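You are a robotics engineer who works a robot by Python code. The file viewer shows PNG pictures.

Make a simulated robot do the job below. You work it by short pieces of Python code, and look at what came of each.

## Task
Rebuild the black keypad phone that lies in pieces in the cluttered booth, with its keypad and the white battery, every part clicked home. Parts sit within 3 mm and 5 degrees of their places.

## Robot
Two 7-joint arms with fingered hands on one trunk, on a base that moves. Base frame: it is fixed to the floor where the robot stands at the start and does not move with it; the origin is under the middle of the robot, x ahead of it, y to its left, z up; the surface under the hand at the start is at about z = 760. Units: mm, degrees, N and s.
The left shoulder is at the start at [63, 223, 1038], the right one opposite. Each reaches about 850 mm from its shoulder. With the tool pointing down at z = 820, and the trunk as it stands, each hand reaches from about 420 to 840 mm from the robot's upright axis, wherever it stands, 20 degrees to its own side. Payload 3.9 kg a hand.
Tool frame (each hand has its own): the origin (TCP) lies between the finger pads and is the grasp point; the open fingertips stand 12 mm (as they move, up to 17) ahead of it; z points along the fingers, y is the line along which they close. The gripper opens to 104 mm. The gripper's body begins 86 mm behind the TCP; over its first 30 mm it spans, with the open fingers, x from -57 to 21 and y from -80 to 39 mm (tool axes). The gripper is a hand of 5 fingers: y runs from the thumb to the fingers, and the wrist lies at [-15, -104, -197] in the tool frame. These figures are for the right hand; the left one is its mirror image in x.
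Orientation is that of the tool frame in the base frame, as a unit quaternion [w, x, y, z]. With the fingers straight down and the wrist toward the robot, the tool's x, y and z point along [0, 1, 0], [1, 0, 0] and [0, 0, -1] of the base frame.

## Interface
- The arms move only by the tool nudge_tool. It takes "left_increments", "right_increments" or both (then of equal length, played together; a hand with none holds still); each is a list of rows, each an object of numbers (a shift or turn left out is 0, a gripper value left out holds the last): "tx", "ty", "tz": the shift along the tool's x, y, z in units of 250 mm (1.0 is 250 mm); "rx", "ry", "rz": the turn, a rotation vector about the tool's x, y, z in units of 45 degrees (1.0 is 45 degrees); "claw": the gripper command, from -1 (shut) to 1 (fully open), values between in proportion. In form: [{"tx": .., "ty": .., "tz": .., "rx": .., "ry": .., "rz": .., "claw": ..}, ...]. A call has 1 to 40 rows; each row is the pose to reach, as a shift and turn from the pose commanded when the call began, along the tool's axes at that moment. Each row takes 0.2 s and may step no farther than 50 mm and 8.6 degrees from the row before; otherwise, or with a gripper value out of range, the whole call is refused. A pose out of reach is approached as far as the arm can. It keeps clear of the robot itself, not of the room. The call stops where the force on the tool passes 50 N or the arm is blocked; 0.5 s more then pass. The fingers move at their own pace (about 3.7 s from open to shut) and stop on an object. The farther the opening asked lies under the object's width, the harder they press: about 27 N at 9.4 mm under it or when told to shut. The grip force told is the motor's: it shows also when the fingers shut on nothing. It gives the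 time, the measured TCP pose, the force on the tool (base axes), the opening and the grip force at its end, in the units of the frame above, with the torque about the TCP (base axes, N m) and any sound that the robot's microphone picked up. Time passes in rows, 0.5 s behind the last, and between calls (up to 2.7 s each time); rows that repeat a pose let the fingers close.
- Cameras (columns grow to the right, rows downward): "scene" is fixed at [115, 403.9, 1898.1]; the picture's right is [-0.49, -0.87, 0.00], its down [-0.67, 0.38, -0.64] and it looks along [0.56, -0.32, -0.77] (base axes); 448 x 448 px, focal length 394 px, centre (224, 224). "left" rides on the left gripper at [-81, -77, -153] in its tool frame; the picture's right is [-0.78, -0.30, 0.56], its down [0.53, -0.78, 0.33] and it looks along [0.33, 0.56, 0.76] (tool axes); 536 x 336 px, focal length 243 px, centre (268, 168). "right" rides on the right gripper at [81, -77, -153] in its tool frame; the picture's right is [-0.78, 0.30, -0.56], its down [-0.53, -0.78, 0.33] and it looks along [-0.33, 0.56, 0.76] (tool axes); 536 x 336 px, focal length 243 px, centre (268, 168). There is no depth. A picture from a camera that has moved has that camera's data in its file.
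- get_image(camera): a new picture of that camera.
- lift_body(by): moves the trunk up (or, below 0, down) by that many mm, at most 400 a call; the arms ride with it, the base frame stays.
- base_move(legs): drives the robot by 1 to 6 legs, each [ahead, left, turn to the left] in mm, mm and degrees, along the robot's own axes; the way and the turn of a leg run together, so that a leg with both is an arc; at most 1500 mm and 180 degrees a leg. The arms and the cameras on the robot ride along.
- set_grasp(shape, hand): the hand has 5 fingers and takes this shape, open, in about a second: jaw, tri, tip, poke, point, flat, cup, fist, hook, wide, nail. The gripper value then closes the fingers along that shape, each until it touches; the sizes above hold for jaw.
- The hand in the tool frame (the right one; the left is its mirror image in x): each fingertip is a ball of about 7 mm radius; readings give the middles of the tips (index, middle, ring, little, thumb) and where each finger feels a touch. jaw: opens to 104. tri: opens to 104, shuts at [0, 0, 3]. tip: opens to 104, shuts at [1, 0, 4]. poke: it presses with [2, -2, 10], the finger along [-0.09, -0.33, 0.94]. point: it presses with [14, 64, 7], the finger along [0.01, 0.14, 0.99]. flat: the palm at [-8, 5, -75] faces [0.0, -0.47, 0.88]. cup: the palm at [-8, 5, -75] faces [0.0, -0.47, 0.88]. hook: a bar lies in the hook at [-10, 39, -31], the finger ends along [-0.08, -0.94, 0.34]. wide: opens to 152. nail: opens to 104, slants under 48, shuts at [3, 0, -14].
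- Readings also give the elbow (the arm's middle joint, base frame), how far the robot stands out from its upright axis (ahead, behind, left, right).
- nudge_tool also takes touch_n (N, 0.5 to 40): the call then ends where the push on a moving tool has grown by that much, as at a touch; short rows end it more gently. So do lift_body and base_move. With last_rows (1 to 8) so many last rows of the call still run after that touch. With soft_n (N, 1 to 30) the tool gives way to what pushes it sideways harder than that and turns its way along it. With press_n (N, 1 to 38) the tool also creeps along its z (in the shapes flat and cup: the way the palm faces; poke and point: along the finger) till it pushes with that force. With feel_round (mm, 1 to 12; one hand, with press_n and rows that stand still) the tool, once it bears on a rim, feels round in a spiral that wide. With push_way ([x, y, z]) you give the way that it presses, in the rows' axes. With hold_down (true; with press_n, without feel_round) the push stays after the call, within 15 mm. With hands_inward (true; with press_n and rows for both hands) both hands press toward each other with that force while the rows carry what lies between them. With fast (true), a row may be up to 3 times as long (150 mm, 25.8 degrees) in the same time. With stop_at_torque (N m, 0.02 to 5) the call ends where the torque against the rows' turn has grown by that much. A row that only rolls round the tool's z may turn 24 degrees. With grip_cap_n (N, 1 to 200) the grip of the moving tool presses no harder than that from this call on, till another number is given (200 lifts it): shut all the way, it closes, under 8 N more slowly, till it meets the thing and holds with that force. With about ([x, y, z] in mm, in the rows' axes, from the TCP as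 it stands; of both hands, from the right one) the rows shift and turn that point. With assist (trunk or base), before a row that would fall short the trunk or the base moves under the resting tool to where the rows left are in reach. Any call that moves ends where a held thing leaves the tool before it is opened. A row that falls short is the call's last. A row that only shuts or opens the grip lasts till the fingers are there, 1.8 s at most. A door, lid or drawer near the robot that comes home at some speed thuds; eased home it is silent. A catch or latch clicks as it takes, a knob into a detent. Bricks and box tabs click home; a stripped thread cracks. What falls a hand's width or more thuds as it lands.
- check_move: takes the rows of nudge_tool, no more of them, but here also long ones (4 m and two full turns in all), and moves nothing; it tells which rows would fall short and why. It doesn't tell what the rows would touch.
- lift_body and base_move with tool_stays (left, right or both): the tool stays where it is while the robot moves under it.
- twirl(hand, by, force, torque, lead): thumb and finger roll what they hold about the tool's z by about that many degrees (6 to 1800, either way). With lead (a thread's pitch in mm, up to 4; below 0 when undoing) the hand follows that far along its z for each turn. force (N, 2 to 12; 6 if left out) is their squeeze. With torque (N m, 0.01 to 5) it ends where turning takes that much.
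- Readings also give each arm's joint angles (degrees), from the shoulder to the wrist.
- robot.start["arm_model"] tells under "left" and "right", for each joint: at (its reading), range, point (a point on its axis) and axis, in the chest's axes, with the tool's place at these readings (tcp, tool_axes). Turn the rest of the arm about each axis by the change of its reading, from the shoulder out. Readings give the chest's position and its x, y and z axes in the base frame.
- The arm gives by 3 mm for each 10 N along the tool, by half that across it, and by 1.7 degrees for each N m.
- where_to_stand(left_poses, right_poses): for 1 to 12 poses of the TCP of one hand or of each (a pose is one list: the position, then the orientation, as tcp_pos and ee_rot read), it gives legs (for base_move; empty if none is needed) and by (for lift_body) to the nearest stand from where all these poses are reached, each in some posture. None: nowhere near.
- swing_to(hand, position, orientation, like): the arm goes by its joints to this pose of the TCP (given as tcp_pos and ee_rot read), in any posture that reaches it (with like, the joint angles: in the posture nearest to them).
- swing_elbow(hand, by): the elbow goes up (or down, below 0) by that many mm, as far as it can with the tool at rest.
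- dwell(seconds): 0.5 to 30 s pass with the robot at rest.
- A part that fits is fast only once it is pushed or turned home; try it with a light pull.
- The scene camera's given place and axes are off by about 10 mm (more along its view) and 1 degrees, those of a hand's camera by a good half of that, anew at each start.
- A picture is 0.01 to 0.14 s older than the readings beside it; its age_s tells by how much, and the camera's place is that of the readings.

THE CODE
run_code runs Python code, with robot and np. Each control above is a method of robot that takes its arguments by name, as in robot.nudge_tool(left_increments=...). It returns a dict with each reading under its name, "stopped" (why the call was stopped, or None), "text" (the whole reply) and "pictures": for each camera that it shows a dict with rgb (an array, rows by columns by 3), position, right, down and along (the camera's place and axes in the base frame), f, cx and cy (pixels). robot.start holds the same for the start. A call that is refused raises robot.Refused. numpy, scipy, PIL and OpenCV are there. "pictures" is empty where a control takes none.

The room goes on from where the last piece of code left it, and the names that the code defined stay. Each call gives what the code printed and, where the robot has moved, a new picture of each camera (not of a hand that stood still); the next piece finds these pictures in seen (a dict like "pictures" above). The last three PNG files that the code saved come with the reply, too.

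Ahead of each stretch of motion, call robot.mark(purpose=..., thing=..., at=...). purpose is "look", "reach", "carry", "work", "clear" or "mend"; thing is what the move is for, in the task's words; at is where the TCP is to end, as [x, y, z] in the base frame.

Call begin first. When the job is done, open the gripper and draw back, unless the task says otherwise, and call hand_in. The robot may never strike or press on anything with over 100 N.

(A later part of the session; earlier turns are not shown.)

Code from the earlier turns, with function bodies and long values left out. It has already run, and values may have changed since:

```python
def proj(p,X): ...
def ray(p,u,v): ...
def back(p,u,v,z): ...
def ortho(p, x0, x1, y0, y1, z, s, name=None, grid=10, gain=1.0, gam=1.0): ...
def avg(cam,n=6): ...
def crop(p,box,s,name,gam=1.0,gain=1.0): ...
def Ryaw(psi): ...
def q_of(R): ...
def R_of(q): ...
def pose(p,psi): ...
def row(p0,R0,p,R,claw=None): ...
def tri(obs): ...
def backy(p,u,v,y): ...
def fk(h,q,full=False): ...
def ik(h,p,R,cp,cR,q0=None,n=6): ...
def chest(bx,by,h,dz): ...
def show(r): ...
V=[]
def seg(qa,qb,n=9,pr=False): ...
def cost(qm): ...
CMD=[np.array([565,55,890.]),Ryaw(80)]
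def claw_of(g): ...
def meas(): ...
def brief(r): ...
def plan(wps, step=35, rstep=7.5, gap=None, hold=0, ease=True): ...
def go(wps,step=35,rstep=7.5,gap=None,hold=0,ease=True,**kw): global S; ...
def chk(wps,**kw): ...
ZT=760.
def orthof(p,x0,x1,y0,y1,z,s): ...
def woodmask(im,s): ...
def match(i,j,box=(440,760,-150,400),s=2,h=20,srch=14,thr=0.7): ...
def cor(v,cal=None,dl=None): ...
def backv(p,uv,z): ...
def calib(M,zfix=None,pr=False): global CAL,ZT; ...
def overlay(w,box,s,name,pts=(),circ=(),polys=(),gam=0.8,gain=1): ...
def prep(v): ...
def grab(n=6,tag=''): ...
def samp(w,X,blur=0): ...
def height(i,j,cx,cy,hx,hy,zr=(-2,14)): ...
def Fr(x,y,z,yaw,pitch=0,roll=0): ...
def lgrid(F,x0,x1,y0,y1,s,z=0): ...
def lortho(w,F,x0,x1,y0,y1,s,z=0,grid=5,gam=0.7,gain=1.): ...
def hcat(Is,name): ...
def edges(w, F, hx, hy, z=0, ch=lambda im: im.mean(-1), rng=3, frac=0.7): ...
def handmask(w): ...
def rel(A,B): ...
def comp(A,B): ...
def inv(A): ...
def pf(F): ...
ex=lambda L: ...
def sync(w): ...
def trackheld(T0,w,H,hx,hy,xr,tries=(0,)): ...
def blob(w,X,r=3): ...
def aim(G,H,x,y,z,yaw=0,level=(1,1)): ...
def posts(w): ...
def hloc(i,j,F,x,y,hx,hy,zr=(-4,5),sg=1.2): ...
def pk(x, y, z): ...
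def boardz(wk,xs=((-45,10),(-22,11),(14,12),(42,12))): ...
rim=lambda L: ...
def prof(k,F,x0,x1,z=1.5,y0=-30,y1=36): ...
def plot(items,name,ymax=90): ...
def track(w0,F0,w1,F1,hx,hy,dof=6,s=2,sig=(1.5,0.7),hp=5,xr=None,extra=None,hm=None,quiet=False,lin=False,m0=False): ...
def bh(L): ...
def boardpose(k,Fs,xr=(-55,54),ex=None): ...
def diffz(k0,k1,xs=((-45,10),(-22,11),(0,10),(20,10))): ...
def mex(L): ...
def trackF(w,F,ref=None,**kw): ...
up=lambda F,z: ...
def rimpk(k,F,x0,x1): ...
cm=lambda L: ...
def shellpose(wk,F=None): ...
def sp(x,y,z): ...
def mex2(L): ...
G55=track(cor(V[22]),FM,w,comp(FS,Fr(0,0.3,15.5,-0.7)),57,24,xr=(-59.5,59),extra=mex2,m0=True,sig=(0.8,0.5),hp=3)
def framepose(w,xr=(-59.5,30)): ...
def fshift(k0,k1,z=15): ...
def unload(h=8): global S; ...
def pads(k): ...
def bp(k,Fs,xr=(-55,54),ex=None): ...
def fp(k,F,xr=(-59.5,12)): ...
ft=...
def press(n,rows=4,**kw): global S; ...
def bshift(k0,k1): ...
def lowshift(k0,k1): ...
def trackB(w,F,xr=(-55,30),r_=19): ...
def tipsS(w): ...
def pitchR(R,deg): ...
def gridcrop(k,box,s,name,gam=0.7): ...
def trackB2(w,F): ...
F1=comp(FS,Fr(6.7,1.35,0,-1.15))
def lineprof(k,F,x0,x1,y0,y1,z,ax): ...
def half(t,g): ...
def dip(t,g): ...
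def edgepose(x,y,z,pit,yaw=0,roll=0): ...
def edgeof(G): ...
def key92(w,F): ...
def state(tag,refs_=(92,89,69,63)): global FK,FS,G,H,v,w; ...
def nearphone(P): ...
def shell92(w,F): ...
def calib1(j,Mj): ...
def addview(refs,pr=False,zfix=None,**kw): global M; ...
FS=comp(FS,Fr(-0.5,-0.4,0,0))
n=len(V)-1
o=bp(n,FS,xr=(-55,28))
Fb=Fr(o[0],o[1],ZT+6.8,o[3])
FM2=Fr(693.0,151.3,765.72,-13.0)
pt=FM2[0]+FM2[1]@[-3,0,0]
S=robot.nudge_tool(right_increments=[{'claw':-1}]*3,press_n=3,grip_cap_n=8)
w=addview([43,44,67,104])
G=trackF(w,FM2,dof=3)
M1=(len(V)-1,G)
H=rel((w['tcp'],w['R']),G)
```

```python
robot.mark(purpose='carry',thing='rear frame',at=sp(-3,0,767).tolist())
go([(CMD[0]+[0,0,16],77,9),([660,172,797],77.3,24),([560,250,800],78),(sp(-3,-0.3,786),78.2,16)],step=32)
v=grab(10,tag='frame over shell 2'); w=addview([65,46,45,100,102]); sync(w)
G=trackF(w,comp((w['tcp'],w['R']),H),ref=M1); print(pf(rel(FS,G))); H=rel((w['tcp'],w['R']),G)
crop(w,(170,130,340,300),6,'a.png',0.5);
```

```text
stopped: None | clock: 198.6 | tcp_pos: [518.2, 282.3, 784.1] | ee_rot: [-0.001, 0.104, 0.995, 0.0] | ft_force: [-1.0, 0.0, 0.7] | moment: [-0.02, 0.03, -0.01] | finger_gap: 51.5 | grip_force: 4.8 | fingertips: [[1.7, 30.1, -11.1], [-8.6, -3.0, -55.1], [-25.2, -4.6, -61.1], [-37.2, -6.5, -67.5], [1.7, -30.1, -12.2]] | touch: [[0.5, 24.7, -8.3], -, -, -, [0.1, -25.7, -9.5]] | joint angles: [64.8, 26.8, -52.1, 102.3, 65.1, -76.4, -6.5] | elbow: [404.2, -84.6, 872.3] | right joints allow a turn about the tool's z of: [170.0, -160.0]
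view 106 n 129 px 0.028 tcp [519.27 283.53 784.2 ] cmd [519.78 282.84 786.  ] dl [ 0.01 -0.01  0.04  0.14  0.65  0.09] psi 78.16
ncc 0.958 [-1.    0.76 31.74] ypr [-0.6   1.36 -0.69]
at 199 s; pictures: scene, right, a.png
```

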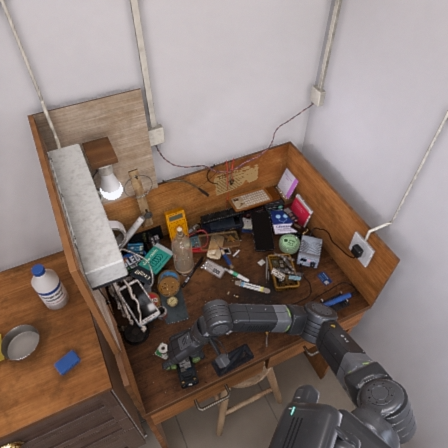

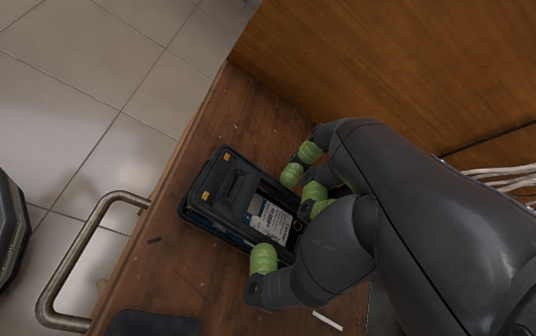

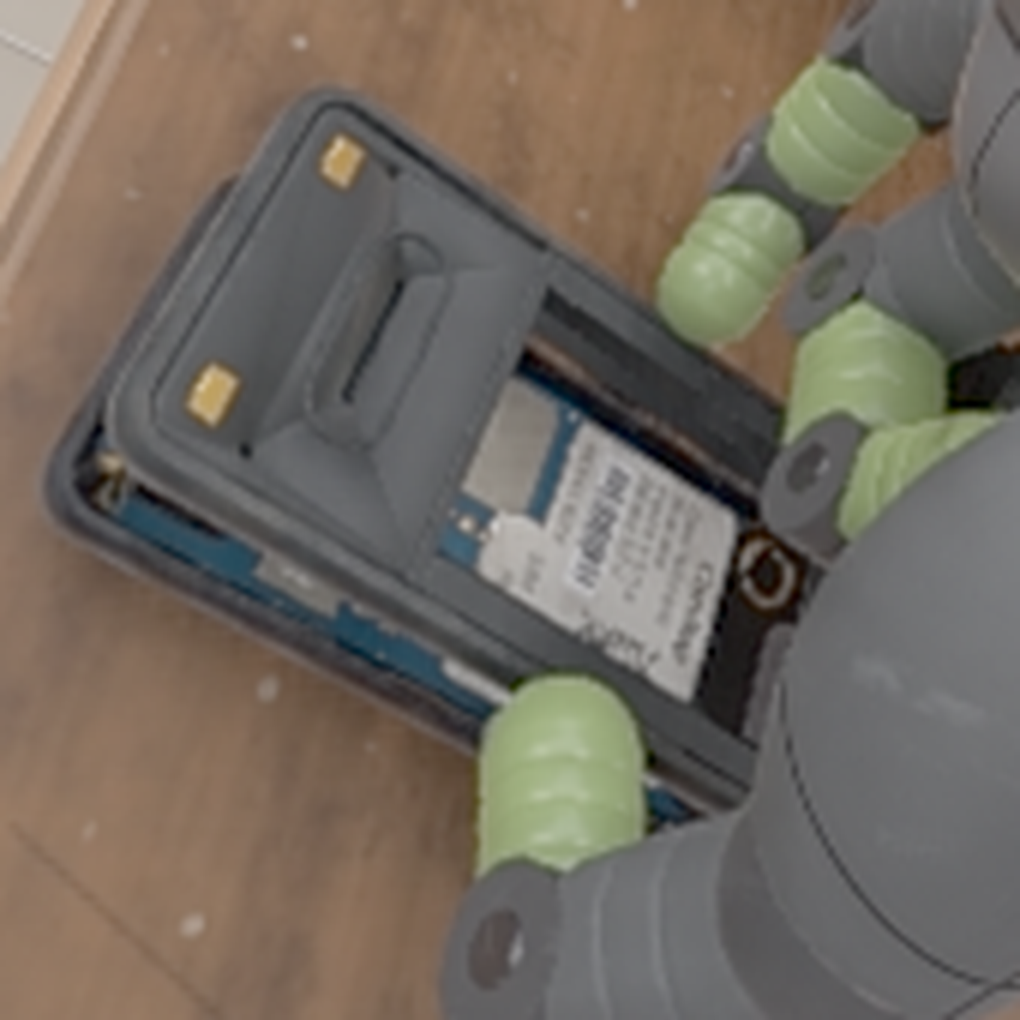

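```python
def lineprof(k,F,x0,x1,y0,y1,z,ax):
    Pw,L=lgrid(F,x0,x1,y0,y1,10,z); g=samp(cor(V[k]),Pw); g=(np.clip(g,0,None)/255)**2.2
    if ax=='y': return L[0,:,1],g[...,0].mean(0)
    return L[:,0,0],g[...,0].mean(1)
def chroma(k,F,x0,x1,y0,y1,z,ax):
    Pw,L=lgrid(F,x0,x1,y0,y1,10,z); g=samp(cor(V[k]),Pw); g=g[...,0]-g[...,2]
    if ax=='y': return L[0,:,1],g.mean(0)
    return L[:,0,0],g.mean(1)
xs=np.array([-45,-30,-15,0,15])
eL=[half(*chroma(103,FS,x-6,x+6,21,29,8,'y')) for x in xs]; print('left rim',np.round(eL,2),np.degrees(np.polyfit(xs,eL,1)[0]))
eL=[half(*chroma(89,F1,x-6,x+6,21,29,8,'y')) for x in xs[:4]]; print('left rim 89',np.round(eL,2),np.degrees(np.polyfit(xs[:4],eL,1)[0]))
eL=[half(*chroma(105,M1[1],x-5,x+5,21,28,-1.5,'y')) for x in xs[:3]]; print('frame left',np.round(eL,2))
eL=[half(*chroma(104,Fr(693.01,151.26,765.72,-12.95),x-5,x+5,21,28,-1.5,'y')) for x in xs[:4]]; print('frame left',np.round(eL,2))
print('shell bottom',[round(half(*chroma(103,FS,-64,-56,y-5,y+5,8,'x')),2) for y in (10,-10)],'frame bottom',[round(half(*chroma(105,M1[1],-64,-56,y-5,y+5,-3,'x')),2) for y in (10,-10)])
```

```text
left rim [24.78 24.87 25.05 24.65 24.88] -0.007917555285882814
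left rim 89 [25.65 25.64 25.61 25.65] -0.012587492225201214
frame left [25.9  25.77 25.9 ]
frame left [25.92 25.7  25.78 25.56]
shell bottom [np.float64(-59.69), np.float64(-59.26)] frame bottom [np.float64(-61.02), np.float64(-61.06)]
at 199 s; pictures: none, as the robot has not moved
```

```python
T_=comp(comp(FS,Fr(0,0,19,0,0.3,-0.2)),inv(H))
go([T_],step=5)
v=grab(10,tag='frame near 3'); w=addview([47,53,63,100,102,106]); sync(w)
G=trackF(w,comp((w['tcp'],w['R']),H),ref=M1); print(pf(rel(FS,G))); H=rel((w['tcp'],w['R']),G)
Gs=shellpose(w)
crop(w,(170,130,340,300),6,'a.png',0.5);
```

```text
stopped: None | clock: 199.8 | tcp_pos: [520.1, 282.1, 771.6] | ee_rot: [0.009, 0.098, 0.995, 0.004] | ft_force: [-0.2, 0.2, -1.1] | moment: [-0.01, 0.0, 0.0] | finger_gap: 51.5 | grip_force: 4.8 | fingertips: [[1.7, 30.1, -11.1], [-8.6, -3.0, -55.1], [-25.2, -4.6, -61.1], [-37.2, -6.5, -67.5], [1.7, -30.1, -12.2]] | touch: [[1.0, 25.1, -9.2], -, -, -, [1.4, -26.2, -8.9]] | joint angles: [63.3, 27.3, -52.6, 102.4, 63.7, -74.4, -8.1] | elbow: [400.2, -87.1, 866.1] | right joints allow a turn about the tool's z of: [160.0, -160.0]
view 107 n 160 px 0.033 tcp [520.88 282.63 771.33] cmd [520.26 282.58 771.41] dl [-0.02 -0.06 -0.06  0.72  0.17 -0.26] psi 78.69
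ncc 0.966 [ 0.62  0.2  18.87] ypr [-0.02  0.08 -0.19]
ncc 0.916 shell [-0.01 -0.63  3.  ] ypr [-0.5  0.   0. ] at -50 [-50.01  -0.19]
ncc 0.984 board [ 0.14 -0.62  6.3 ] ypr [1.3 0.  0. ]
at 200 s; pictures: scene, right, a.png
```

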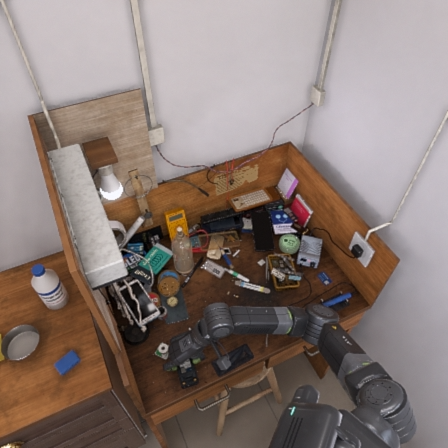

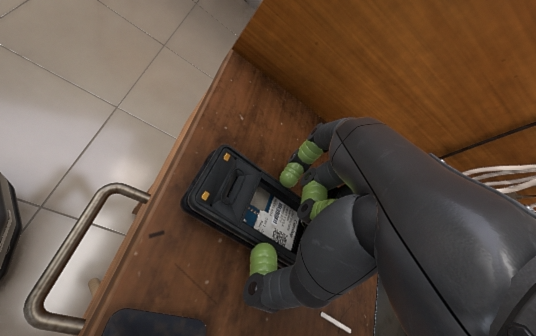

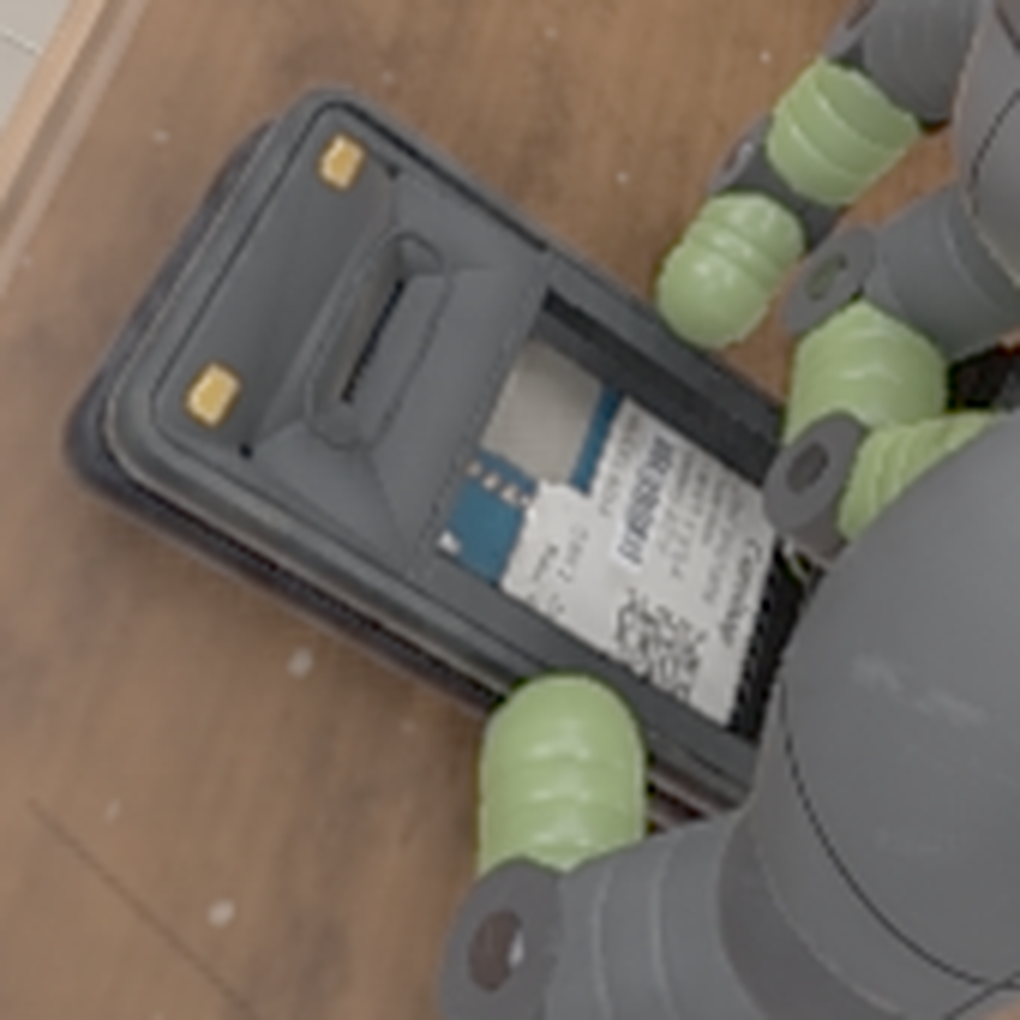

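```python
go([(CMD[0]+FS[1]@[-0.6,-0.4,-3.3],CMD[1])],step=2,ease=False)
v=grab(10,tag='frame on 3'); w=addview([63,100,102,107]); sync(w)
G=trackF(w,comp((w['tcp'],w['R']),H),ref=M1); print(pf(rel(FS,G))); H=rel((w['tcp'],w['R']),G)
Gs=shellpose(w)
crop(w,(170,130,340,300),6,'a.png',0.5);
```

```text
stopped: None | clock: 200.6 | tcp_pos: [520.7, 282.0, 768.3] | ee_rot: [0.01, 0.099, 0.995, 0.004] | ft_force: [0.7, -0.3, 2.8] | moment: [-0.01, 0.01, 0.01] | finger_gap: 50.8 | grip_force: 4.9 | fingertips: [[0.5, 29.7, -12.0], [-8.6, -3.0, -55.1], [-25.2, -4.6, -61.1], [-37.2, -6.5, -67.5], [0.2, -30.4, -13.3]] | touch: [[0.4, 26.4, -7.5], -, -, -, [0.5, -25.3, -6.5]] | joint angles: [63.0, 27.4, -52.7, 102.5, 63.5, -74.2, -8.1] | elbow: [396.8, -88.8, 864.3] | right joints allow a turn about the tool's z of: [90.0, -160.0]
view 108 n 119 px 0.028 tcp [520.11 282.11 769.01] cmd [520.21 282.36 768.03] dl [-0.07 -0.03 -0.03 -0.44 -0.39  0.43] psi 78.66
ncc 0.973 [ 0.52 -0.39 15.52] ypr [ 0.68 -0.34  0.06]
ncc 0.908 shell [ 1.17 -1.49  3.  ] ypr [-0.08  0.    0.  ] at -50 [-48.83  -1.42]
ncc 0.985 board [ 1.52 -1.63  6.3 ] ypr [0.97 0.   0.  ]
at 201 s; pictures: scene, a.png
```

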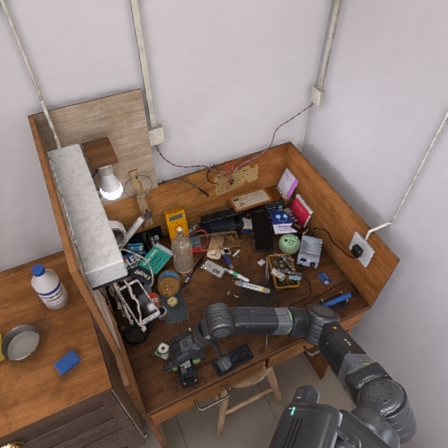

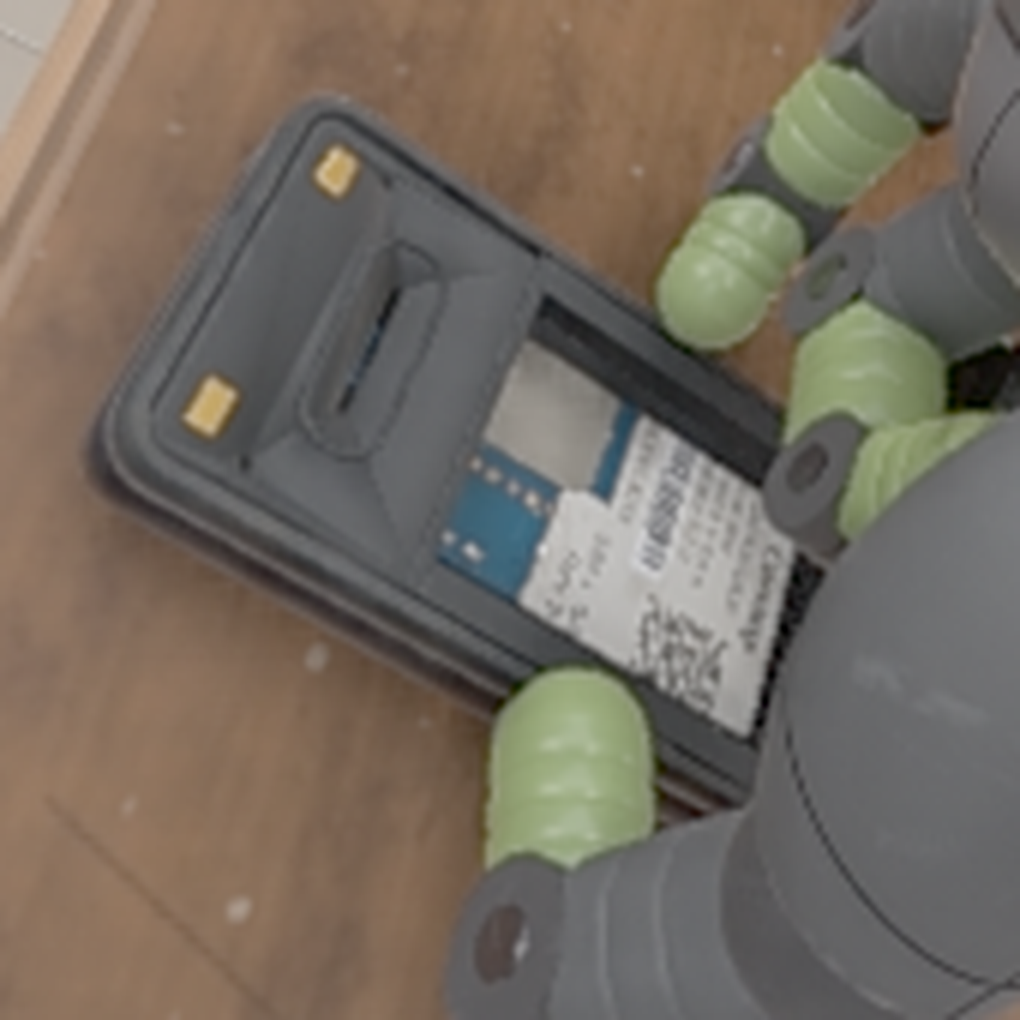

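```python
robot.mark(purpose='work',thing='rear frame',at=sp(-2,0,766).tolist())
FS=comp(FS,Fr(1.25,-1.0,0,0))
press(14,rows=5)
v=grab(10,tag='frame press 3'); w=addview([63,100,102,107])
G=trackF(w,G,ref=M1); print(pf(rel(FS,G)))
Gs=shellpose(w)
crop(w,(170,130,340,300),6,'a.png',0.5);
```

```text
stopped: None | clock: 201.9 | tcp_pos: [521.3, 282.6, 763.6] | ee_rot: [0.011, 0.099, 0.995, 0.004] | ft_force: [-1.2, -1.9, 11.8] | mean force: [-0.11, -1.81, 8.29] | moment: [-0.1, 0.05, -0.04] | finger_gap: 46.1 | grip_force: 5.2 | fingertips: [[0.6, 29.9, -13.2], [-8.6, -3.0, -55.1], [-25.2, -4.6, -61.1], [-37.2, -6.5, -67.5], [0.5, -31.4, -14.1]] | touch: [[1.2, 25.0, -11.3], -, -, -, [0.0, -26.4, -10.2]] | joint angles: [62.6, 27.2, -52.9, 101.9, 63.1, -73.5, -8.6] | elbow: [398.0, -87.1, 864.4] | right joints allow a turn about the tool's z of: [90.0, -160.0] | heard: snap
view 109 n 119 px 0.031 tcp [520.92 282.53 764.47] cmd [520.11 282.11 769.01] dl [-0.04 -0.08 -0.02 -0.34  0.17  0.57] psi 78.62
ncc 0.967 [-0.23  0.6  14.28] ypr [ 0.67 -0.16 -0.11]
ncc 0.902 shell [-0.01 -0.41  3.  ] ypr [0.18 0.   0.  ] at -50 [-50.01  -0.57]
ncc 0.986 board [ 0.23 -0.7   6.3 ] ypr [1.58 0.   0.  ]
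at 202 s; pictures: scene, right, a.png
```

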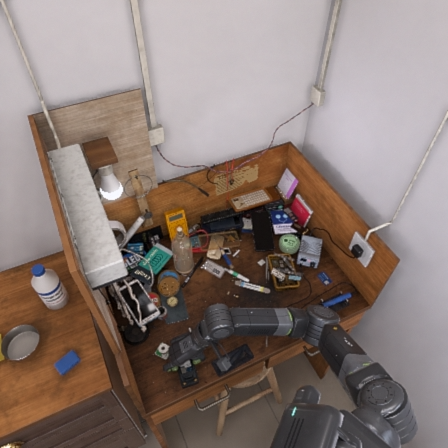

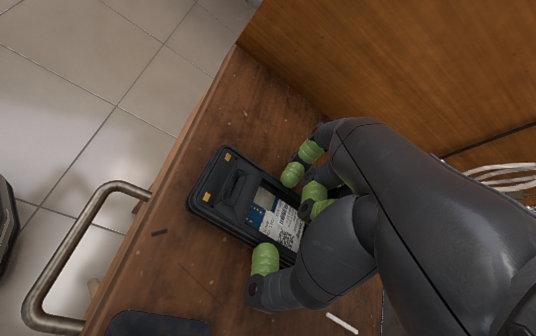

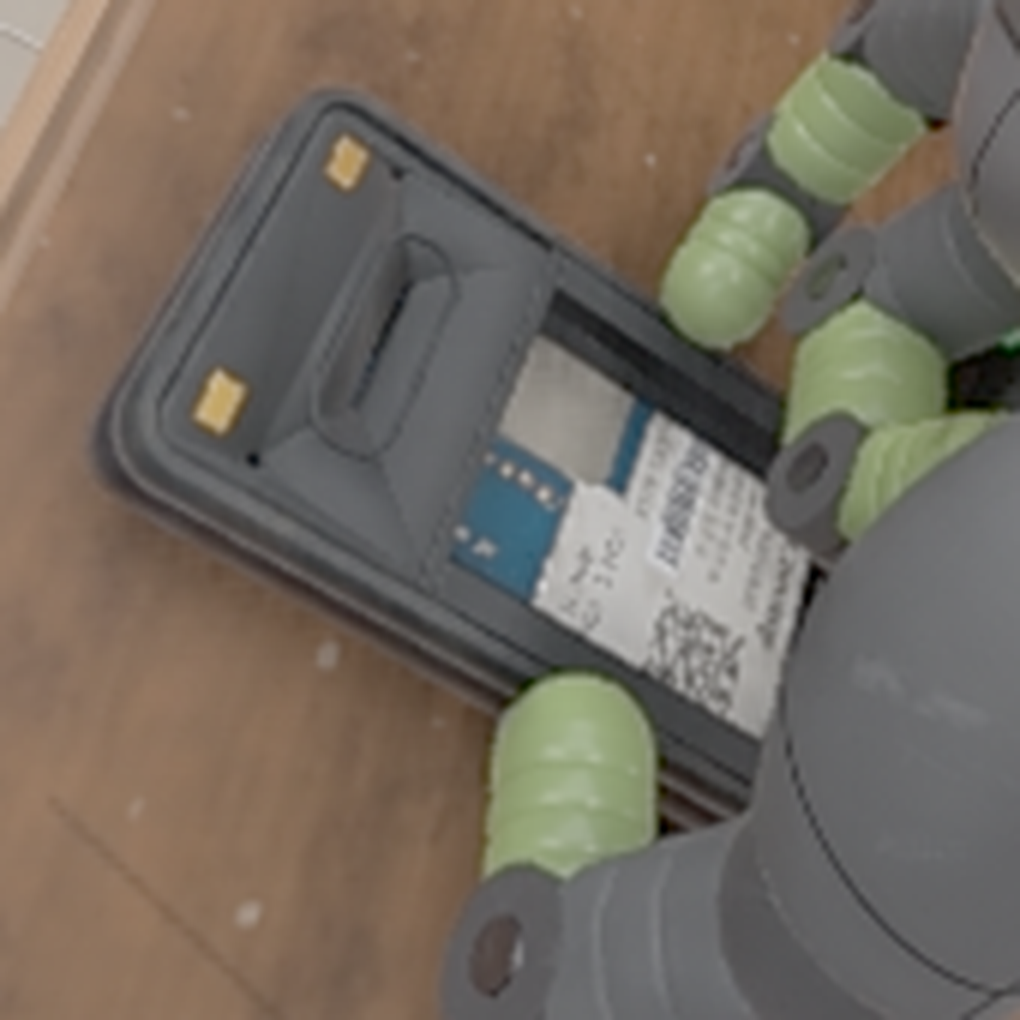

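```python
S=robot.nudge_tool(right_increments=[{'tz':-5/250},{'tz':-10/250}]); brief(S)
v=grab(10,tag='frame pull 3'); w=addview([63,100,102,107]); sync(w)
G1=trackF(w,up(G,3),ref=M1); print(pf(rel(FS,G1)))
Gb=track(cor(V[109]),up(FS,6.6),w,up(FS,6.6),0,12,dof=3,xr=(-11,20),extra=lambda L:L[...,1]>-6,lin=True); print('board apparent',pf(rel(FS,Gb)))
Gb=track(cor(V[109]),comp(G,Fr(0,0,-7.7,0)),w,comp(G1,Fr(0,0,-7.7,0)),0,12,dof=3,xr=(-11,20),extra=lambda L:L[...,1]>-6,lin=True); print('board rel frame',pf(rel(G1,Gb)))
crop(w,(170,130,340,300),6,'a.png',0.5);
```

```text
stopped: None | clock: 203.0 | tcp_pos: [519.3, 283.5, 768.5] | ee_rot: [0.01, 0.098, 0.995, 0.004] | ft_force: [-1.2, -0.5, -1.1] | moment: [0.0, -0.03, 0.03] | finger_gap: 44.2 | grip_force: 8.1 | fingertips: [[1.6, 30.8, -14.0], [-8.6, -3.0, -55.1], [-25.2, -4.6, -61.1], [-36.2, -7.1, -68.3], [1.9, -30.5, -14.2]] | touch: [[-3.0, 25.3, -7.9], -, -, -, [-2.2, -25.0, -6.2]] | joint angles: [63.0, 27.2, -52.7, 102.5, 63.4, -74.3, -8.0] | elbow: [397.2, -88.1, 865.8] | right joints allow a turn about the tool's z of: [160.0, -160.0]
view 110 n 119 px 0.033 tcp [519.8  283.22 769.35] cmd [520.11 282.11 769.01] dl [-0.03 -0.07 -0.05  0.25 -0.09  0.41] psi 78.69
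ncc 0.971 [-2.05  1.78 16.88] ypr [-0.57 -0.5   0.43]
ncc 0.989 board apparent [-0.34  2.68  6.6 ] ypr [-1.92  0.    0.  ]
ncc 0.994 board rel frame [-0.03  0.03 -7.7 ] ypr [-0.32  0.   -0.  ]
at 203 s; pictures: scene, right, a.png
```

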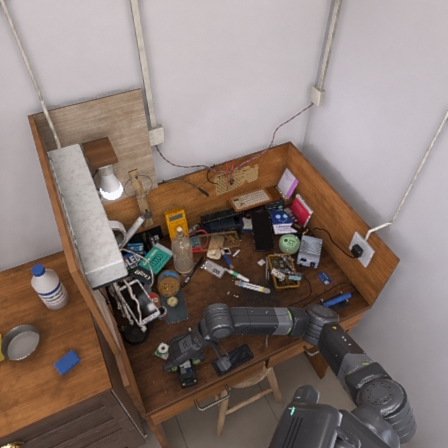

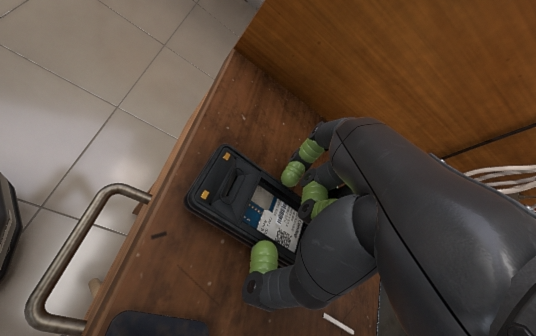

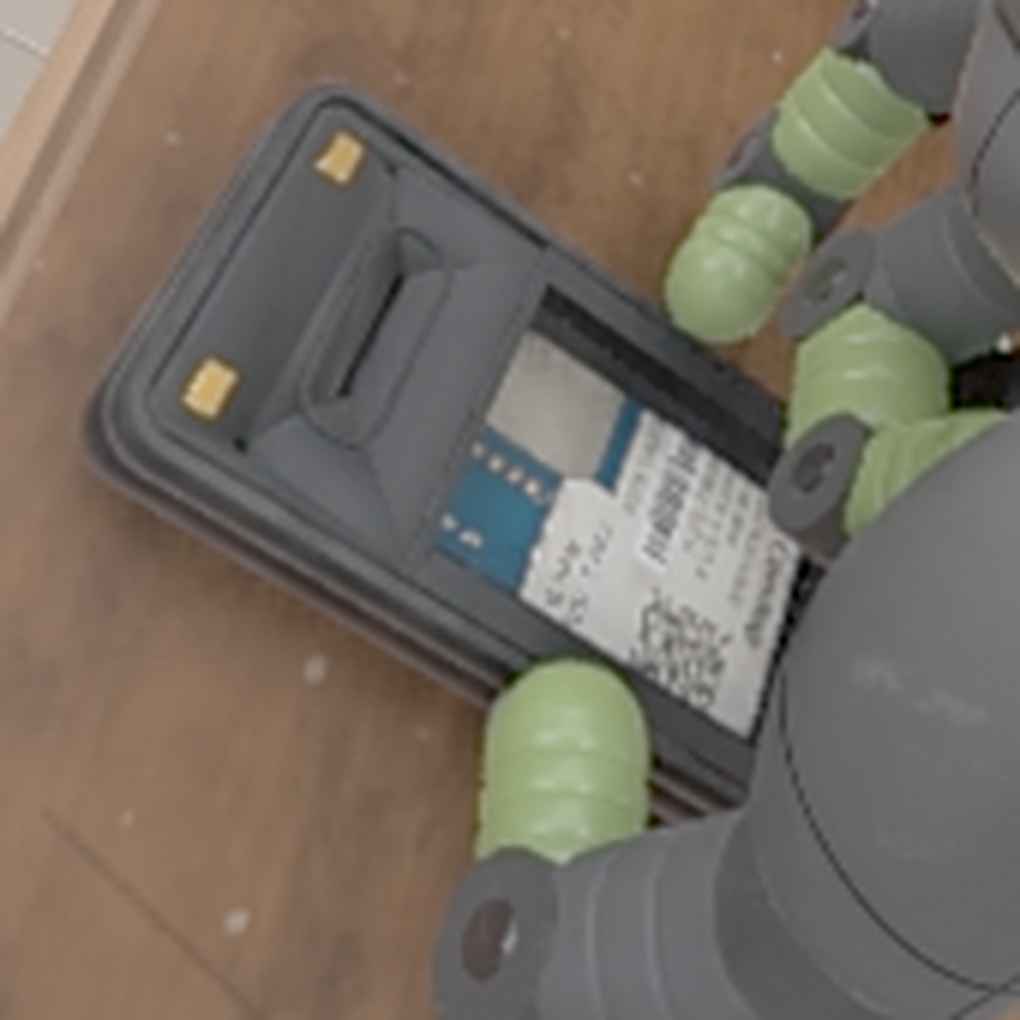

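```python
robot.mark(purpose='clear',thing='rear frame',at=sp(-3,0,785).tolist())
go([(CMD[0]+FS[1]@[0.5,-1.5,-3.0],CMD[1])],step=2,ease=False)
go([(CMD[0]+[0,0,2],CMD[1])],gap=59,hold=1)
v=grab(10,tag='frame released 3'); w=addview([63,100,102,107]); sync(w)
GF=trackF(w,comp(FS,Fr(-1.5,0.3,14.2,-0.5)),ref=M1); print(pf(rel(FS,GF)),pf(GF))
FBt=Fr(569,116,ZT+5.2,2)
hcat([lortho(cor(V[k]),FBt,-34,34,-25,25,7,z=0,gam=0.8) for k in (3,4,6,24)],'a.png')
hcat([lortho(cor(V[k]),FBt,-34,34,-25,25,7,z=0,gam=0.8) for k in (0,1,26,104)],'b.png')
hcat([lortho(cor(V[k]),G_,-34,40,-27,27,11,z=0,gam=0.5) for k,G_ in ((55,G55),(63,Fr(513.44,282.83,774.43,-12.97)))],'c.png')
```

```text
stopped: None | clock: 204.4 | tcp_pos: [521.1, 280.6, 766.1] | ee_rot: [0.01, 0.098, 0.995, 0.003] | ft_force: [-0.9, 0.5, 1.8] | moment: [-0.08, 0.01, -0.02] | finger_gap: 44.2 | grip_force: 8.3 | fingertips: [[1.6, 30.8, -14.0], [-9.5, -1.8, -58.3], [-24.6, -3.9, -65.4], [-36.9, -6.0, -69.8], [1.9, -30.5, -14.2]] | touch: [[-3.2, 26.3, -8.6], -, -, -, [-1.5, -25.2, -6.5]] | joint angles: [62.7, 27.5, -52.7, 102.3, 63.5, -74.0, -8.5] | elbow: [397.4, -89.6, 865.8] | right joints allow a turn about the tool's z of: [90.0, -160.0]
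stopped: None | clock: 205.3 | tcp_pos: [522.0, 280.0, 768.5] | ee_rot: [0.01, 0.099, 0.995, 0.004] | ft_force: [0.5, -0.1, 0.2] | moment: [0.03, 0.01, 0.02] | finger_gap: 56.1 | grip_force: 0.2 | fingertips: [[-0.3, 35.4, -7.5], [-9.2, -2.5, -54.8], [-24.6, -4.6, -63.3], [-36.8, -7.5, -68.2], [1.4, -36.6, -8.2]] | joint angles: [62.8, 27.7, -52.6, 102.5, 63.7, -74.1, -8.5] | elbow: [396.3, -90.6, 863.0] | right joints allow a turn about the tool's z of: [90.0, -160.0]
view 111 n 117 px 0.033 tcp [521.2  279.78 767.55] cmd [519.98 281.65 768.35] dl [-0.05  0.    0.03 -0.28  0.17 -0.5 ] psi 78.68
ncc 0.971 [-0.01 -1.23 14.5 ] ypr [-0.51 -0.19 -0.25] [523.53 280.08 774.92] ypr [-12.41  -0.19  -0.25]
at 205 s; pictures: scene, right, a.png, b.png, c.png
```

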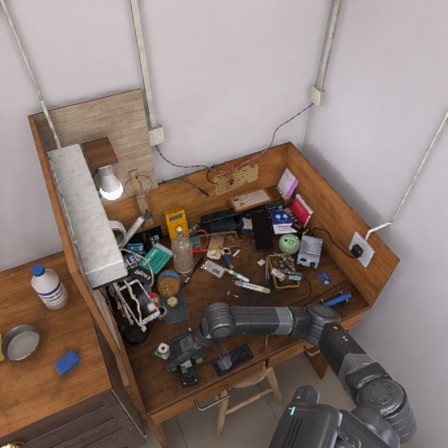

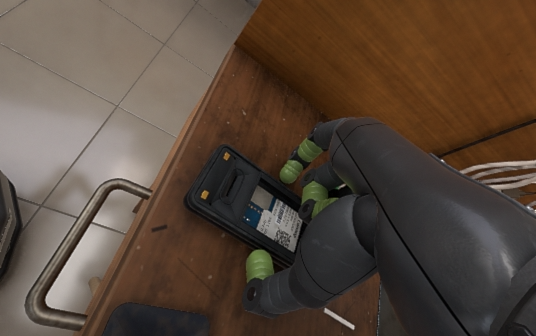

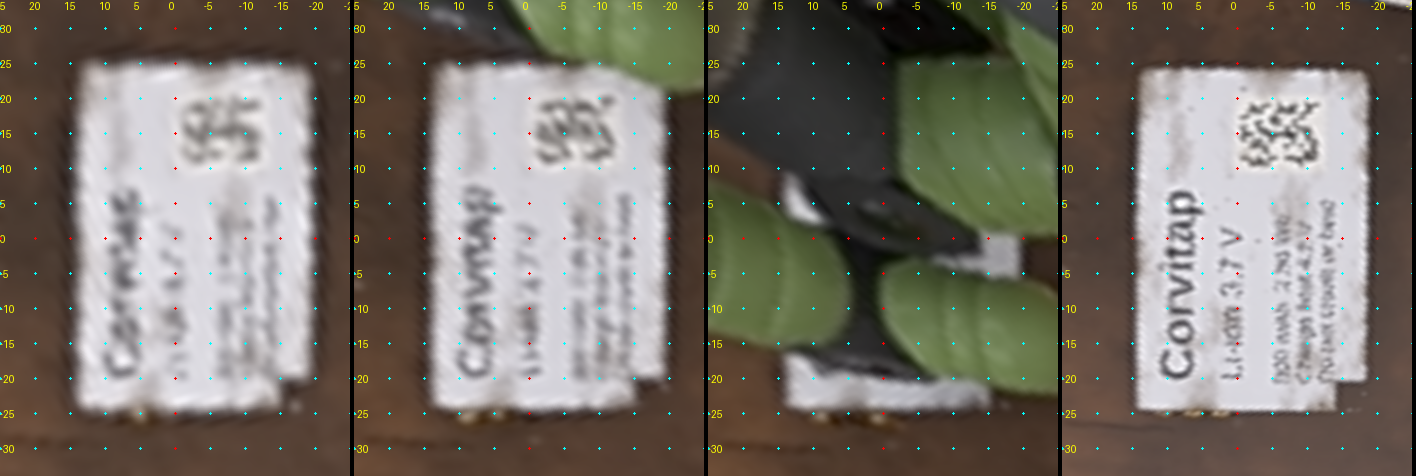

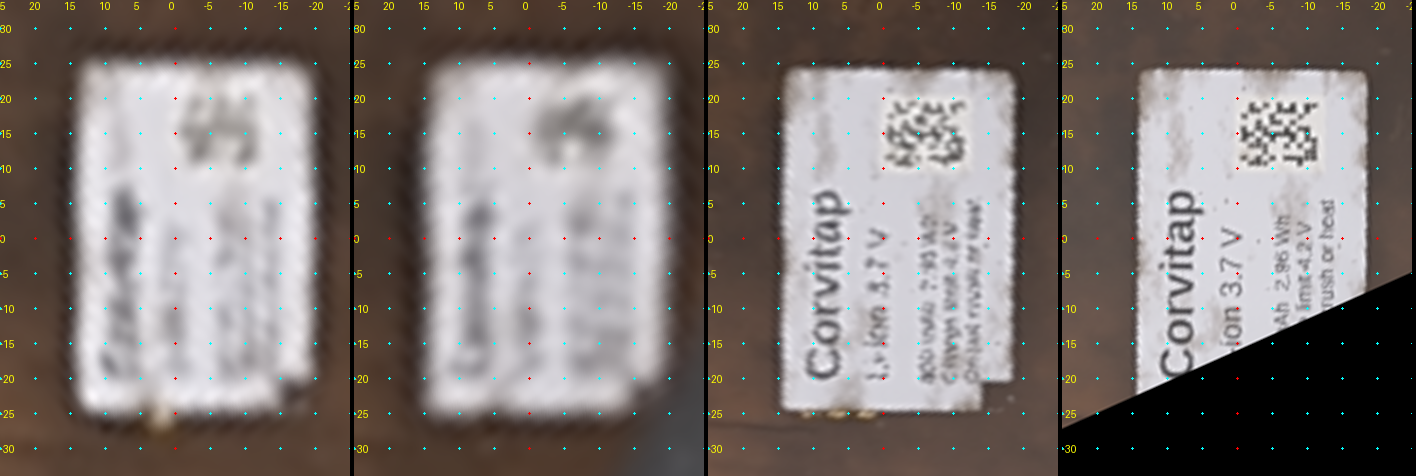

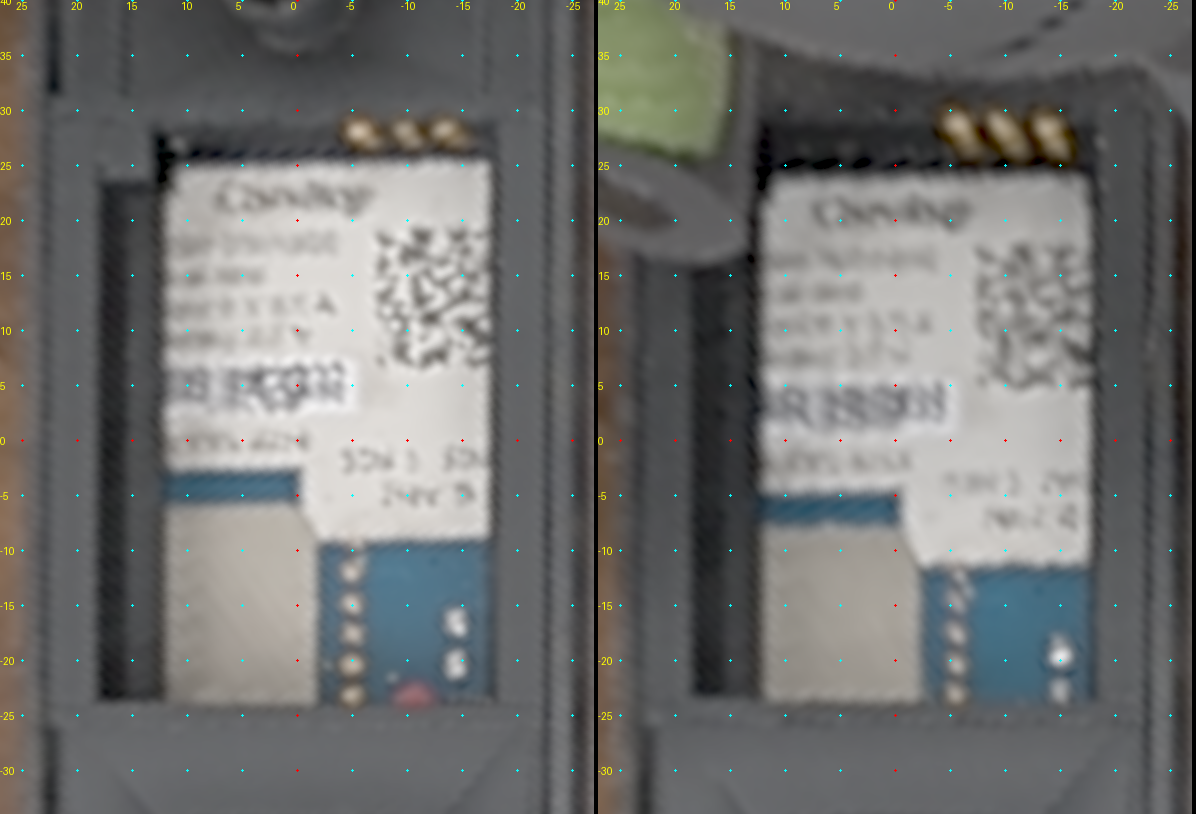

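```python
FS=Fr(GF[0][0],GF[0][1],ZT+0.1,-12.41)
def longrows(wps):
    rows=[]; p,R=CMD
    for q,Rq in wps:
        Rq=Ryaw(Rq) if np.isscalar(Rq) else Rq; rows.append(row(CMD[0],CMD[1],np.array(q,float),Rq))
    return rows
bt=[568.9,113.8]
for name,wps in (('across',[([521,280,795],78),([545,200,810],0),([569,114,800],-88),([569,114,755],-88),([569,114,800],-88),([545,200,810],0),([525,280,790],78),([525,280,768],78)]),
                 ('length',[([521,280,795],78),([569,114,800],2),([569,114,756],2),([569,114,800],2),([545,200,810],85),([525,280,790],167.6),([525,280,768],167.6),([525,280,800],167.6),([467,153,790],178),([467,153,755],178)])):
    print(name,robot.check_move(right_increments=longrows(wps))['text'])
print([ (j['range']) for j in robot.start['arm_model']['right']['joints']] if 'joints' in robot.start['arm_model']['right'] else robot.start['arm_model']['right'])
print(S['text'])
```

```text
across every row is in reach
right fingertips at the last pose, as now bent (base frame): [[531.0, 316.0, 776.0], [532.0, 276.0, 824.0], [547.0, 271.0, 832.0], [559.0, 266.0, 837.0], [516.0, 245.0, 777.0]]
length every row is in reach
right fingertips at the last pose, as now bent (base frame): [[431.0, 155.0, 762.0], [470.0, 162.0, 810.0], [472.0, 178.0, 818.0], [475.0, 190.0, 823.0], [504.0, 151.0, 763.0]]
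{'at': [119.96, 17.29, -64.59, 107.0, -101.38, 113.41, -96.44], 'range': [[-66.0, 170.0], [-23.0, 147.0], [-147.0, 147.0], [2.0, 144.0], [-164.0, 164.0], [-115.0, 115.0], [-172.0, 172.0]], 'point': [[38.1, -155.3, 0.1], [38.1, -224.8, 0.0], [119.4, -254.0, 47.0], [309.2, -305.1, 166.7], [303.4, -217.5, 212.2], [257.1, -30.2, 283.2], [297.7, -30.1, 246.2]], 'axis': [[0.0003, -1.0, -0.0016], [0.5009, 0.0016, -0.8655], [0.8265, -0.2977, 0.4778], [-0.5627, -0.411, 0.7173], [-0.2252, 0.9111, 0.3453], [-0.6688, 0.1132, -0.7348], [0.7397, 0.0019, -0.6729]], 'slides': [False, False, False, False, False, False, False], 'tcp': [396.3, -14.8, 108.8], 'tool_axes': [[-0.0007, 1.0, 0.002], [0.9826, 0.0003, 0.1858], [0.1858, 0.0021, -0.9826]]}
clock: 205.3
left_tcp_pos: [370.9, 666.0, 1056.8]
left_ee_rot: [0.0, 0.624, 0.781, -0.001]
left_ft_force: [-0.4, 0.0, -0.7]
left_moment: [0.0, -0.05, 0.04]
left_finger_gap: 103.7
left_grip_force: 0.2
left_shape: jaw
left_fingertips: [[-6.3, 57.9, 2.6], [10.9, 59.0, 4.0], [27.9, 60.0, 0.4], [42.9, 57.5, -18.9], [-0.3, -59.7, 1.2]]
left_joint angles: [81.4, 63.3, -16.7, 110.5, 74.7, -115.4, 28.8]
left_elbow: [115.5, 742.4, 1004.1]
right_tcp_pos: [522.0, 280.0, 768.5]
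right_ee_rot: [0.01, 0.099, 0.995, 0.004]
right_ft_force: [0.5, -0.1, 0.2]
right_moment: [0.03, 0.01, 0.02]
right_finger_gap: 56.1
right_grip_force: 0.2
right_shape: nail
right_fingertips: [[-0.3, 35.4, -7.5], [-9.2, -2.5, -54.8], [-24.6, -4.6, -63.3], [-36.8, -7.5, -68.2], [1.4, -36.6, -8.2]]
right_joint angles: [62.8, 27.7, -52.6, 102.5, 63.7, -74.1, -8.5]
right_elbow: [396.3, -90.6, 863.0]
right joints allow a turn about the tool's z of: [90.0, -160.0]
trunk travel left (down, up): [-164.0, 228.0]
robot x, y, heading: [20.8, 197.1, 12.5]
stands out: [571.0, 428.0, 592.0, 436.0]
chest position: [45.2, 202.2, 1044.4]
chest axes: [[0.9591, 0.2136, -0.1859], [-0.2176, 0.976, -0.0013], [0.1812, 0.0417, 0.9826]]
at 205 s; pictures: scene
```

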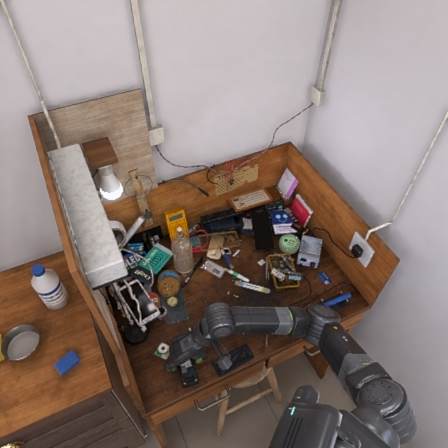

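```python
cp=np.array([45.2,202.2,1044.4]); cR=np.array([[0.9591,0.2136,-0.1859],[-0.2176,0.976,-0.0013],[0.1812,0.0417,0.9826]]).T
q=np.array([62.8,27.7,-52.6,102.5,63.7,-74.1,-8.5])
print(cR@fk('right',q)[0]+cp)
for p_,psi in (([521,280,795],78),([533,240,805],40),([545,200,810],0),([557,160,805],-44),([569,114,790],-88),([569,114,755],-88)):
    q,e,el,wr=ik('right',p_,Ryaw(psi),cp,cR,q,n=1); print(psi,q.round(0),round(e,2),el.round(0),wr.round(0))
q=np.array([62.8,27.7,-52.6,102.5,63.7,-74.1,-8.5])
for p_,psi in (([521,280,795],78),([495,215,805],128),([467,153,790],178),([467,153,757],178)):
    q,e,el,wr=ik('right',p_,Ryaw(psi),cp,cR,q,n=1); print(psi,q.round(0),round(e,2),el.round(0),wr.round(0))
```

```text
[519.61 278.09 769.11]
78 [ 73.  31. -61. 102.  71. -70.  -3.] 0.01 [ 419. -101.  909.] [514. 175. 992.]
40 [ 83.  38. -76. 115.  52. -73.  48.] 0.01 [ 423. -136.  961.] [ 463.  161. 1002.]
0 [103.  35. -99. 116.  52. -86.  98.] 0.0 [ 441. -115. 1048.] [ 441.  185. 1007.]
-44 [ 115.   25. -114.  106.   72.  -96.  137.] 0.0 [ 447.  -62. 1107.] [ 471.  222. 1002.]
-88 [ 117.   20. -123.   88.   96.  -99.  162.] 0.0 [ 449.  -38. 1114.] [550. 218. 987.]
-88 [ 111.   20. -121.   87.   91.  -99.  163.] 0.0 [ 454.  -38. 1083.] [550. 218. 952.]
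78 [ 73.  31. -61. 102.  71. -70.  -3.] 0.01 [ 419. -101.  909.] [514. 175. 992.]
128 [ 86.  36. -75.  92. 111. -79. -63.] 0.0 [ 431. -125.  972.] [ 571.  142. 1002.]
178 [  98.   34.  -95.   89.  123.  -96. -110.] 0.0 [ 443. -108. 1024.] [572. 164. 987.]
178 [  94.   33.  -95.   88.  119.  -94. -111.] 0.0 [ 443. -105. 1004.] [572. 164. 954.]
at 205 s; pictures: none, as the robot has not moved
```

```python
robot.mark(purpose='reach',thing='white battery',at=[568.9,113.8,755])
go([(CMD[0]+[0,0,16],78,10),([535,240,805],30),([555,160,805],-40),([568.9,113.8,778],-88)],step=30,rstep=8.3,gap=57)
v=grab(10,tag='battery hover'); w=addview([3,4,24,26,104,66,6]); sync(w)
crop(w,(150,100,400,330),4.5,'a.png',0.7);
```

```text
stopped: None | clock: 210.5 | tcp_pos: [567.6, 113.1, 778.3] | ee_rot: [0.0, 1.0, 0.018, 0.001] | ft_force: [-0.7, -0.3, 0.8] | moment: [0.01, 0.0, 0.01] | finger_gap: 56.6 | grip_force: 0.1 | fingertips: [[-0.1, 35.2, -7.1], [-9.9, -4.6, -47.8], [-24.5, -7.1, -55.4], [-36.4, -7.7, -61.8], [-0.6, -36.8, -8.0]] | joint angles: [103.7, 25.4, -105.7, 89.0, 82.4, -111.0, 162.7] | elbow: [454.2, -64.5, 1050.1] | right joints allow a turn about the tool's z of: [10.0, -140.0]
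view 112 n 155 px 0.05 tcp [567.92 113.3  778.26] cmd [568.9 113.8 778. ] dl [ 0.06  0.16  0.06 -0.34 -0.14  0.46] psi -87.88
at 210 s; pictures: scene, right, a.png
```

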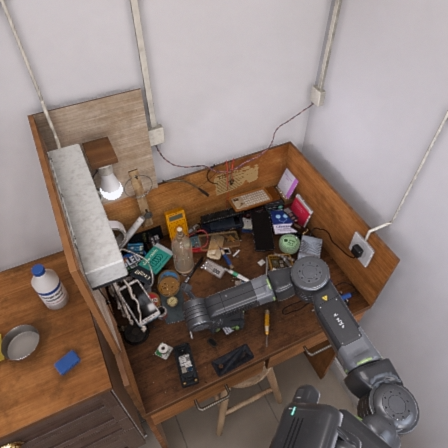

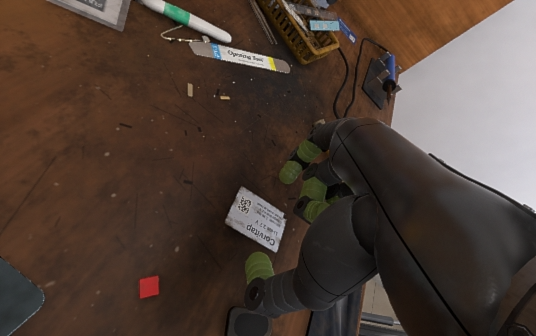

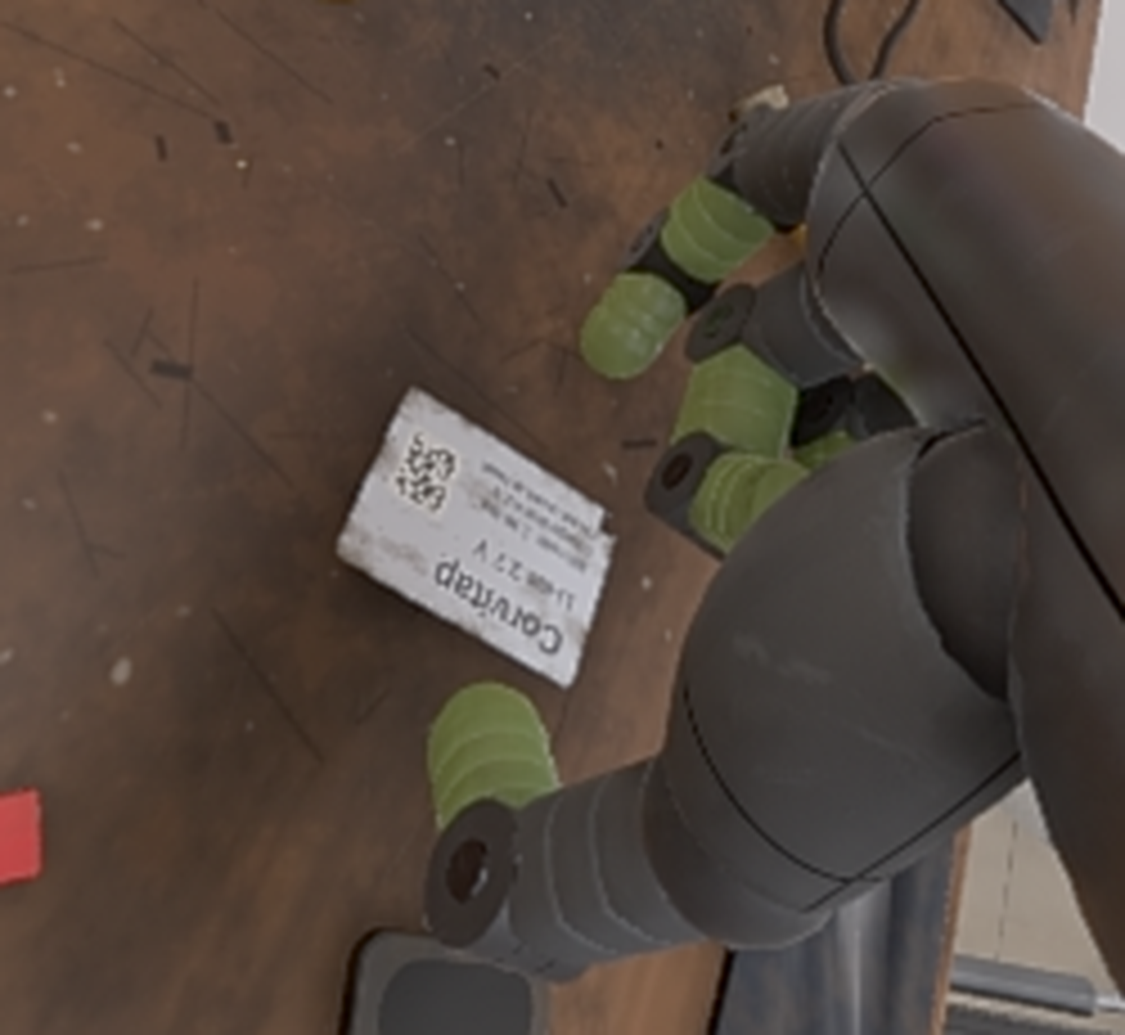

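```python
FBt=Fr(568.9,113.8,ZT+5.2,182)
print([hloc(112,k,FBt,x,y,8,6,sg=1.5) for k in (24,26,4) for x,y in ((-15,5),(8,-10),(8,8))])
zb=float(hloc(112,26,FBt,0,0,21,14,sg=1.5)[:4]); FBt=Fr(568.9,113.8,ZT+zb,182)
for k in (26,24,112): c_,o_=edges(cor(V[k]),FBt,24.5,16.5,rng=2,frac=0.6)
```

```text
['5.05(0.96)', '5.20(0.96)', '5.10(0.93)', '5.10(0.95)', '5.15(0.95)', '5.15(0.93)', '5.20(0.84)', '4.75(0.90)', '4.70(0.81)']
edges [[24.45, -0.0], [-24.25, -0.0], [16.29, -0.55], [-16.41, -0.48]] centre [568.8  113.86 765.45] size 48.7 32.7
edges [[24.45, -0.0], [-24.19, -0.47], [16.33, -0.45], [-16.4, -0.34]] centre [568.77 113.83 765.45] size 48.64 32.73
edges [[24.55, -0.0], [-24.25, -0.0], [16.38, -0.29], [-16.41, -0.29]] centre [568.75 113.81 765.45] size 48.8 32.79
at 210 s; pictures: none, as the robot has not moved
```

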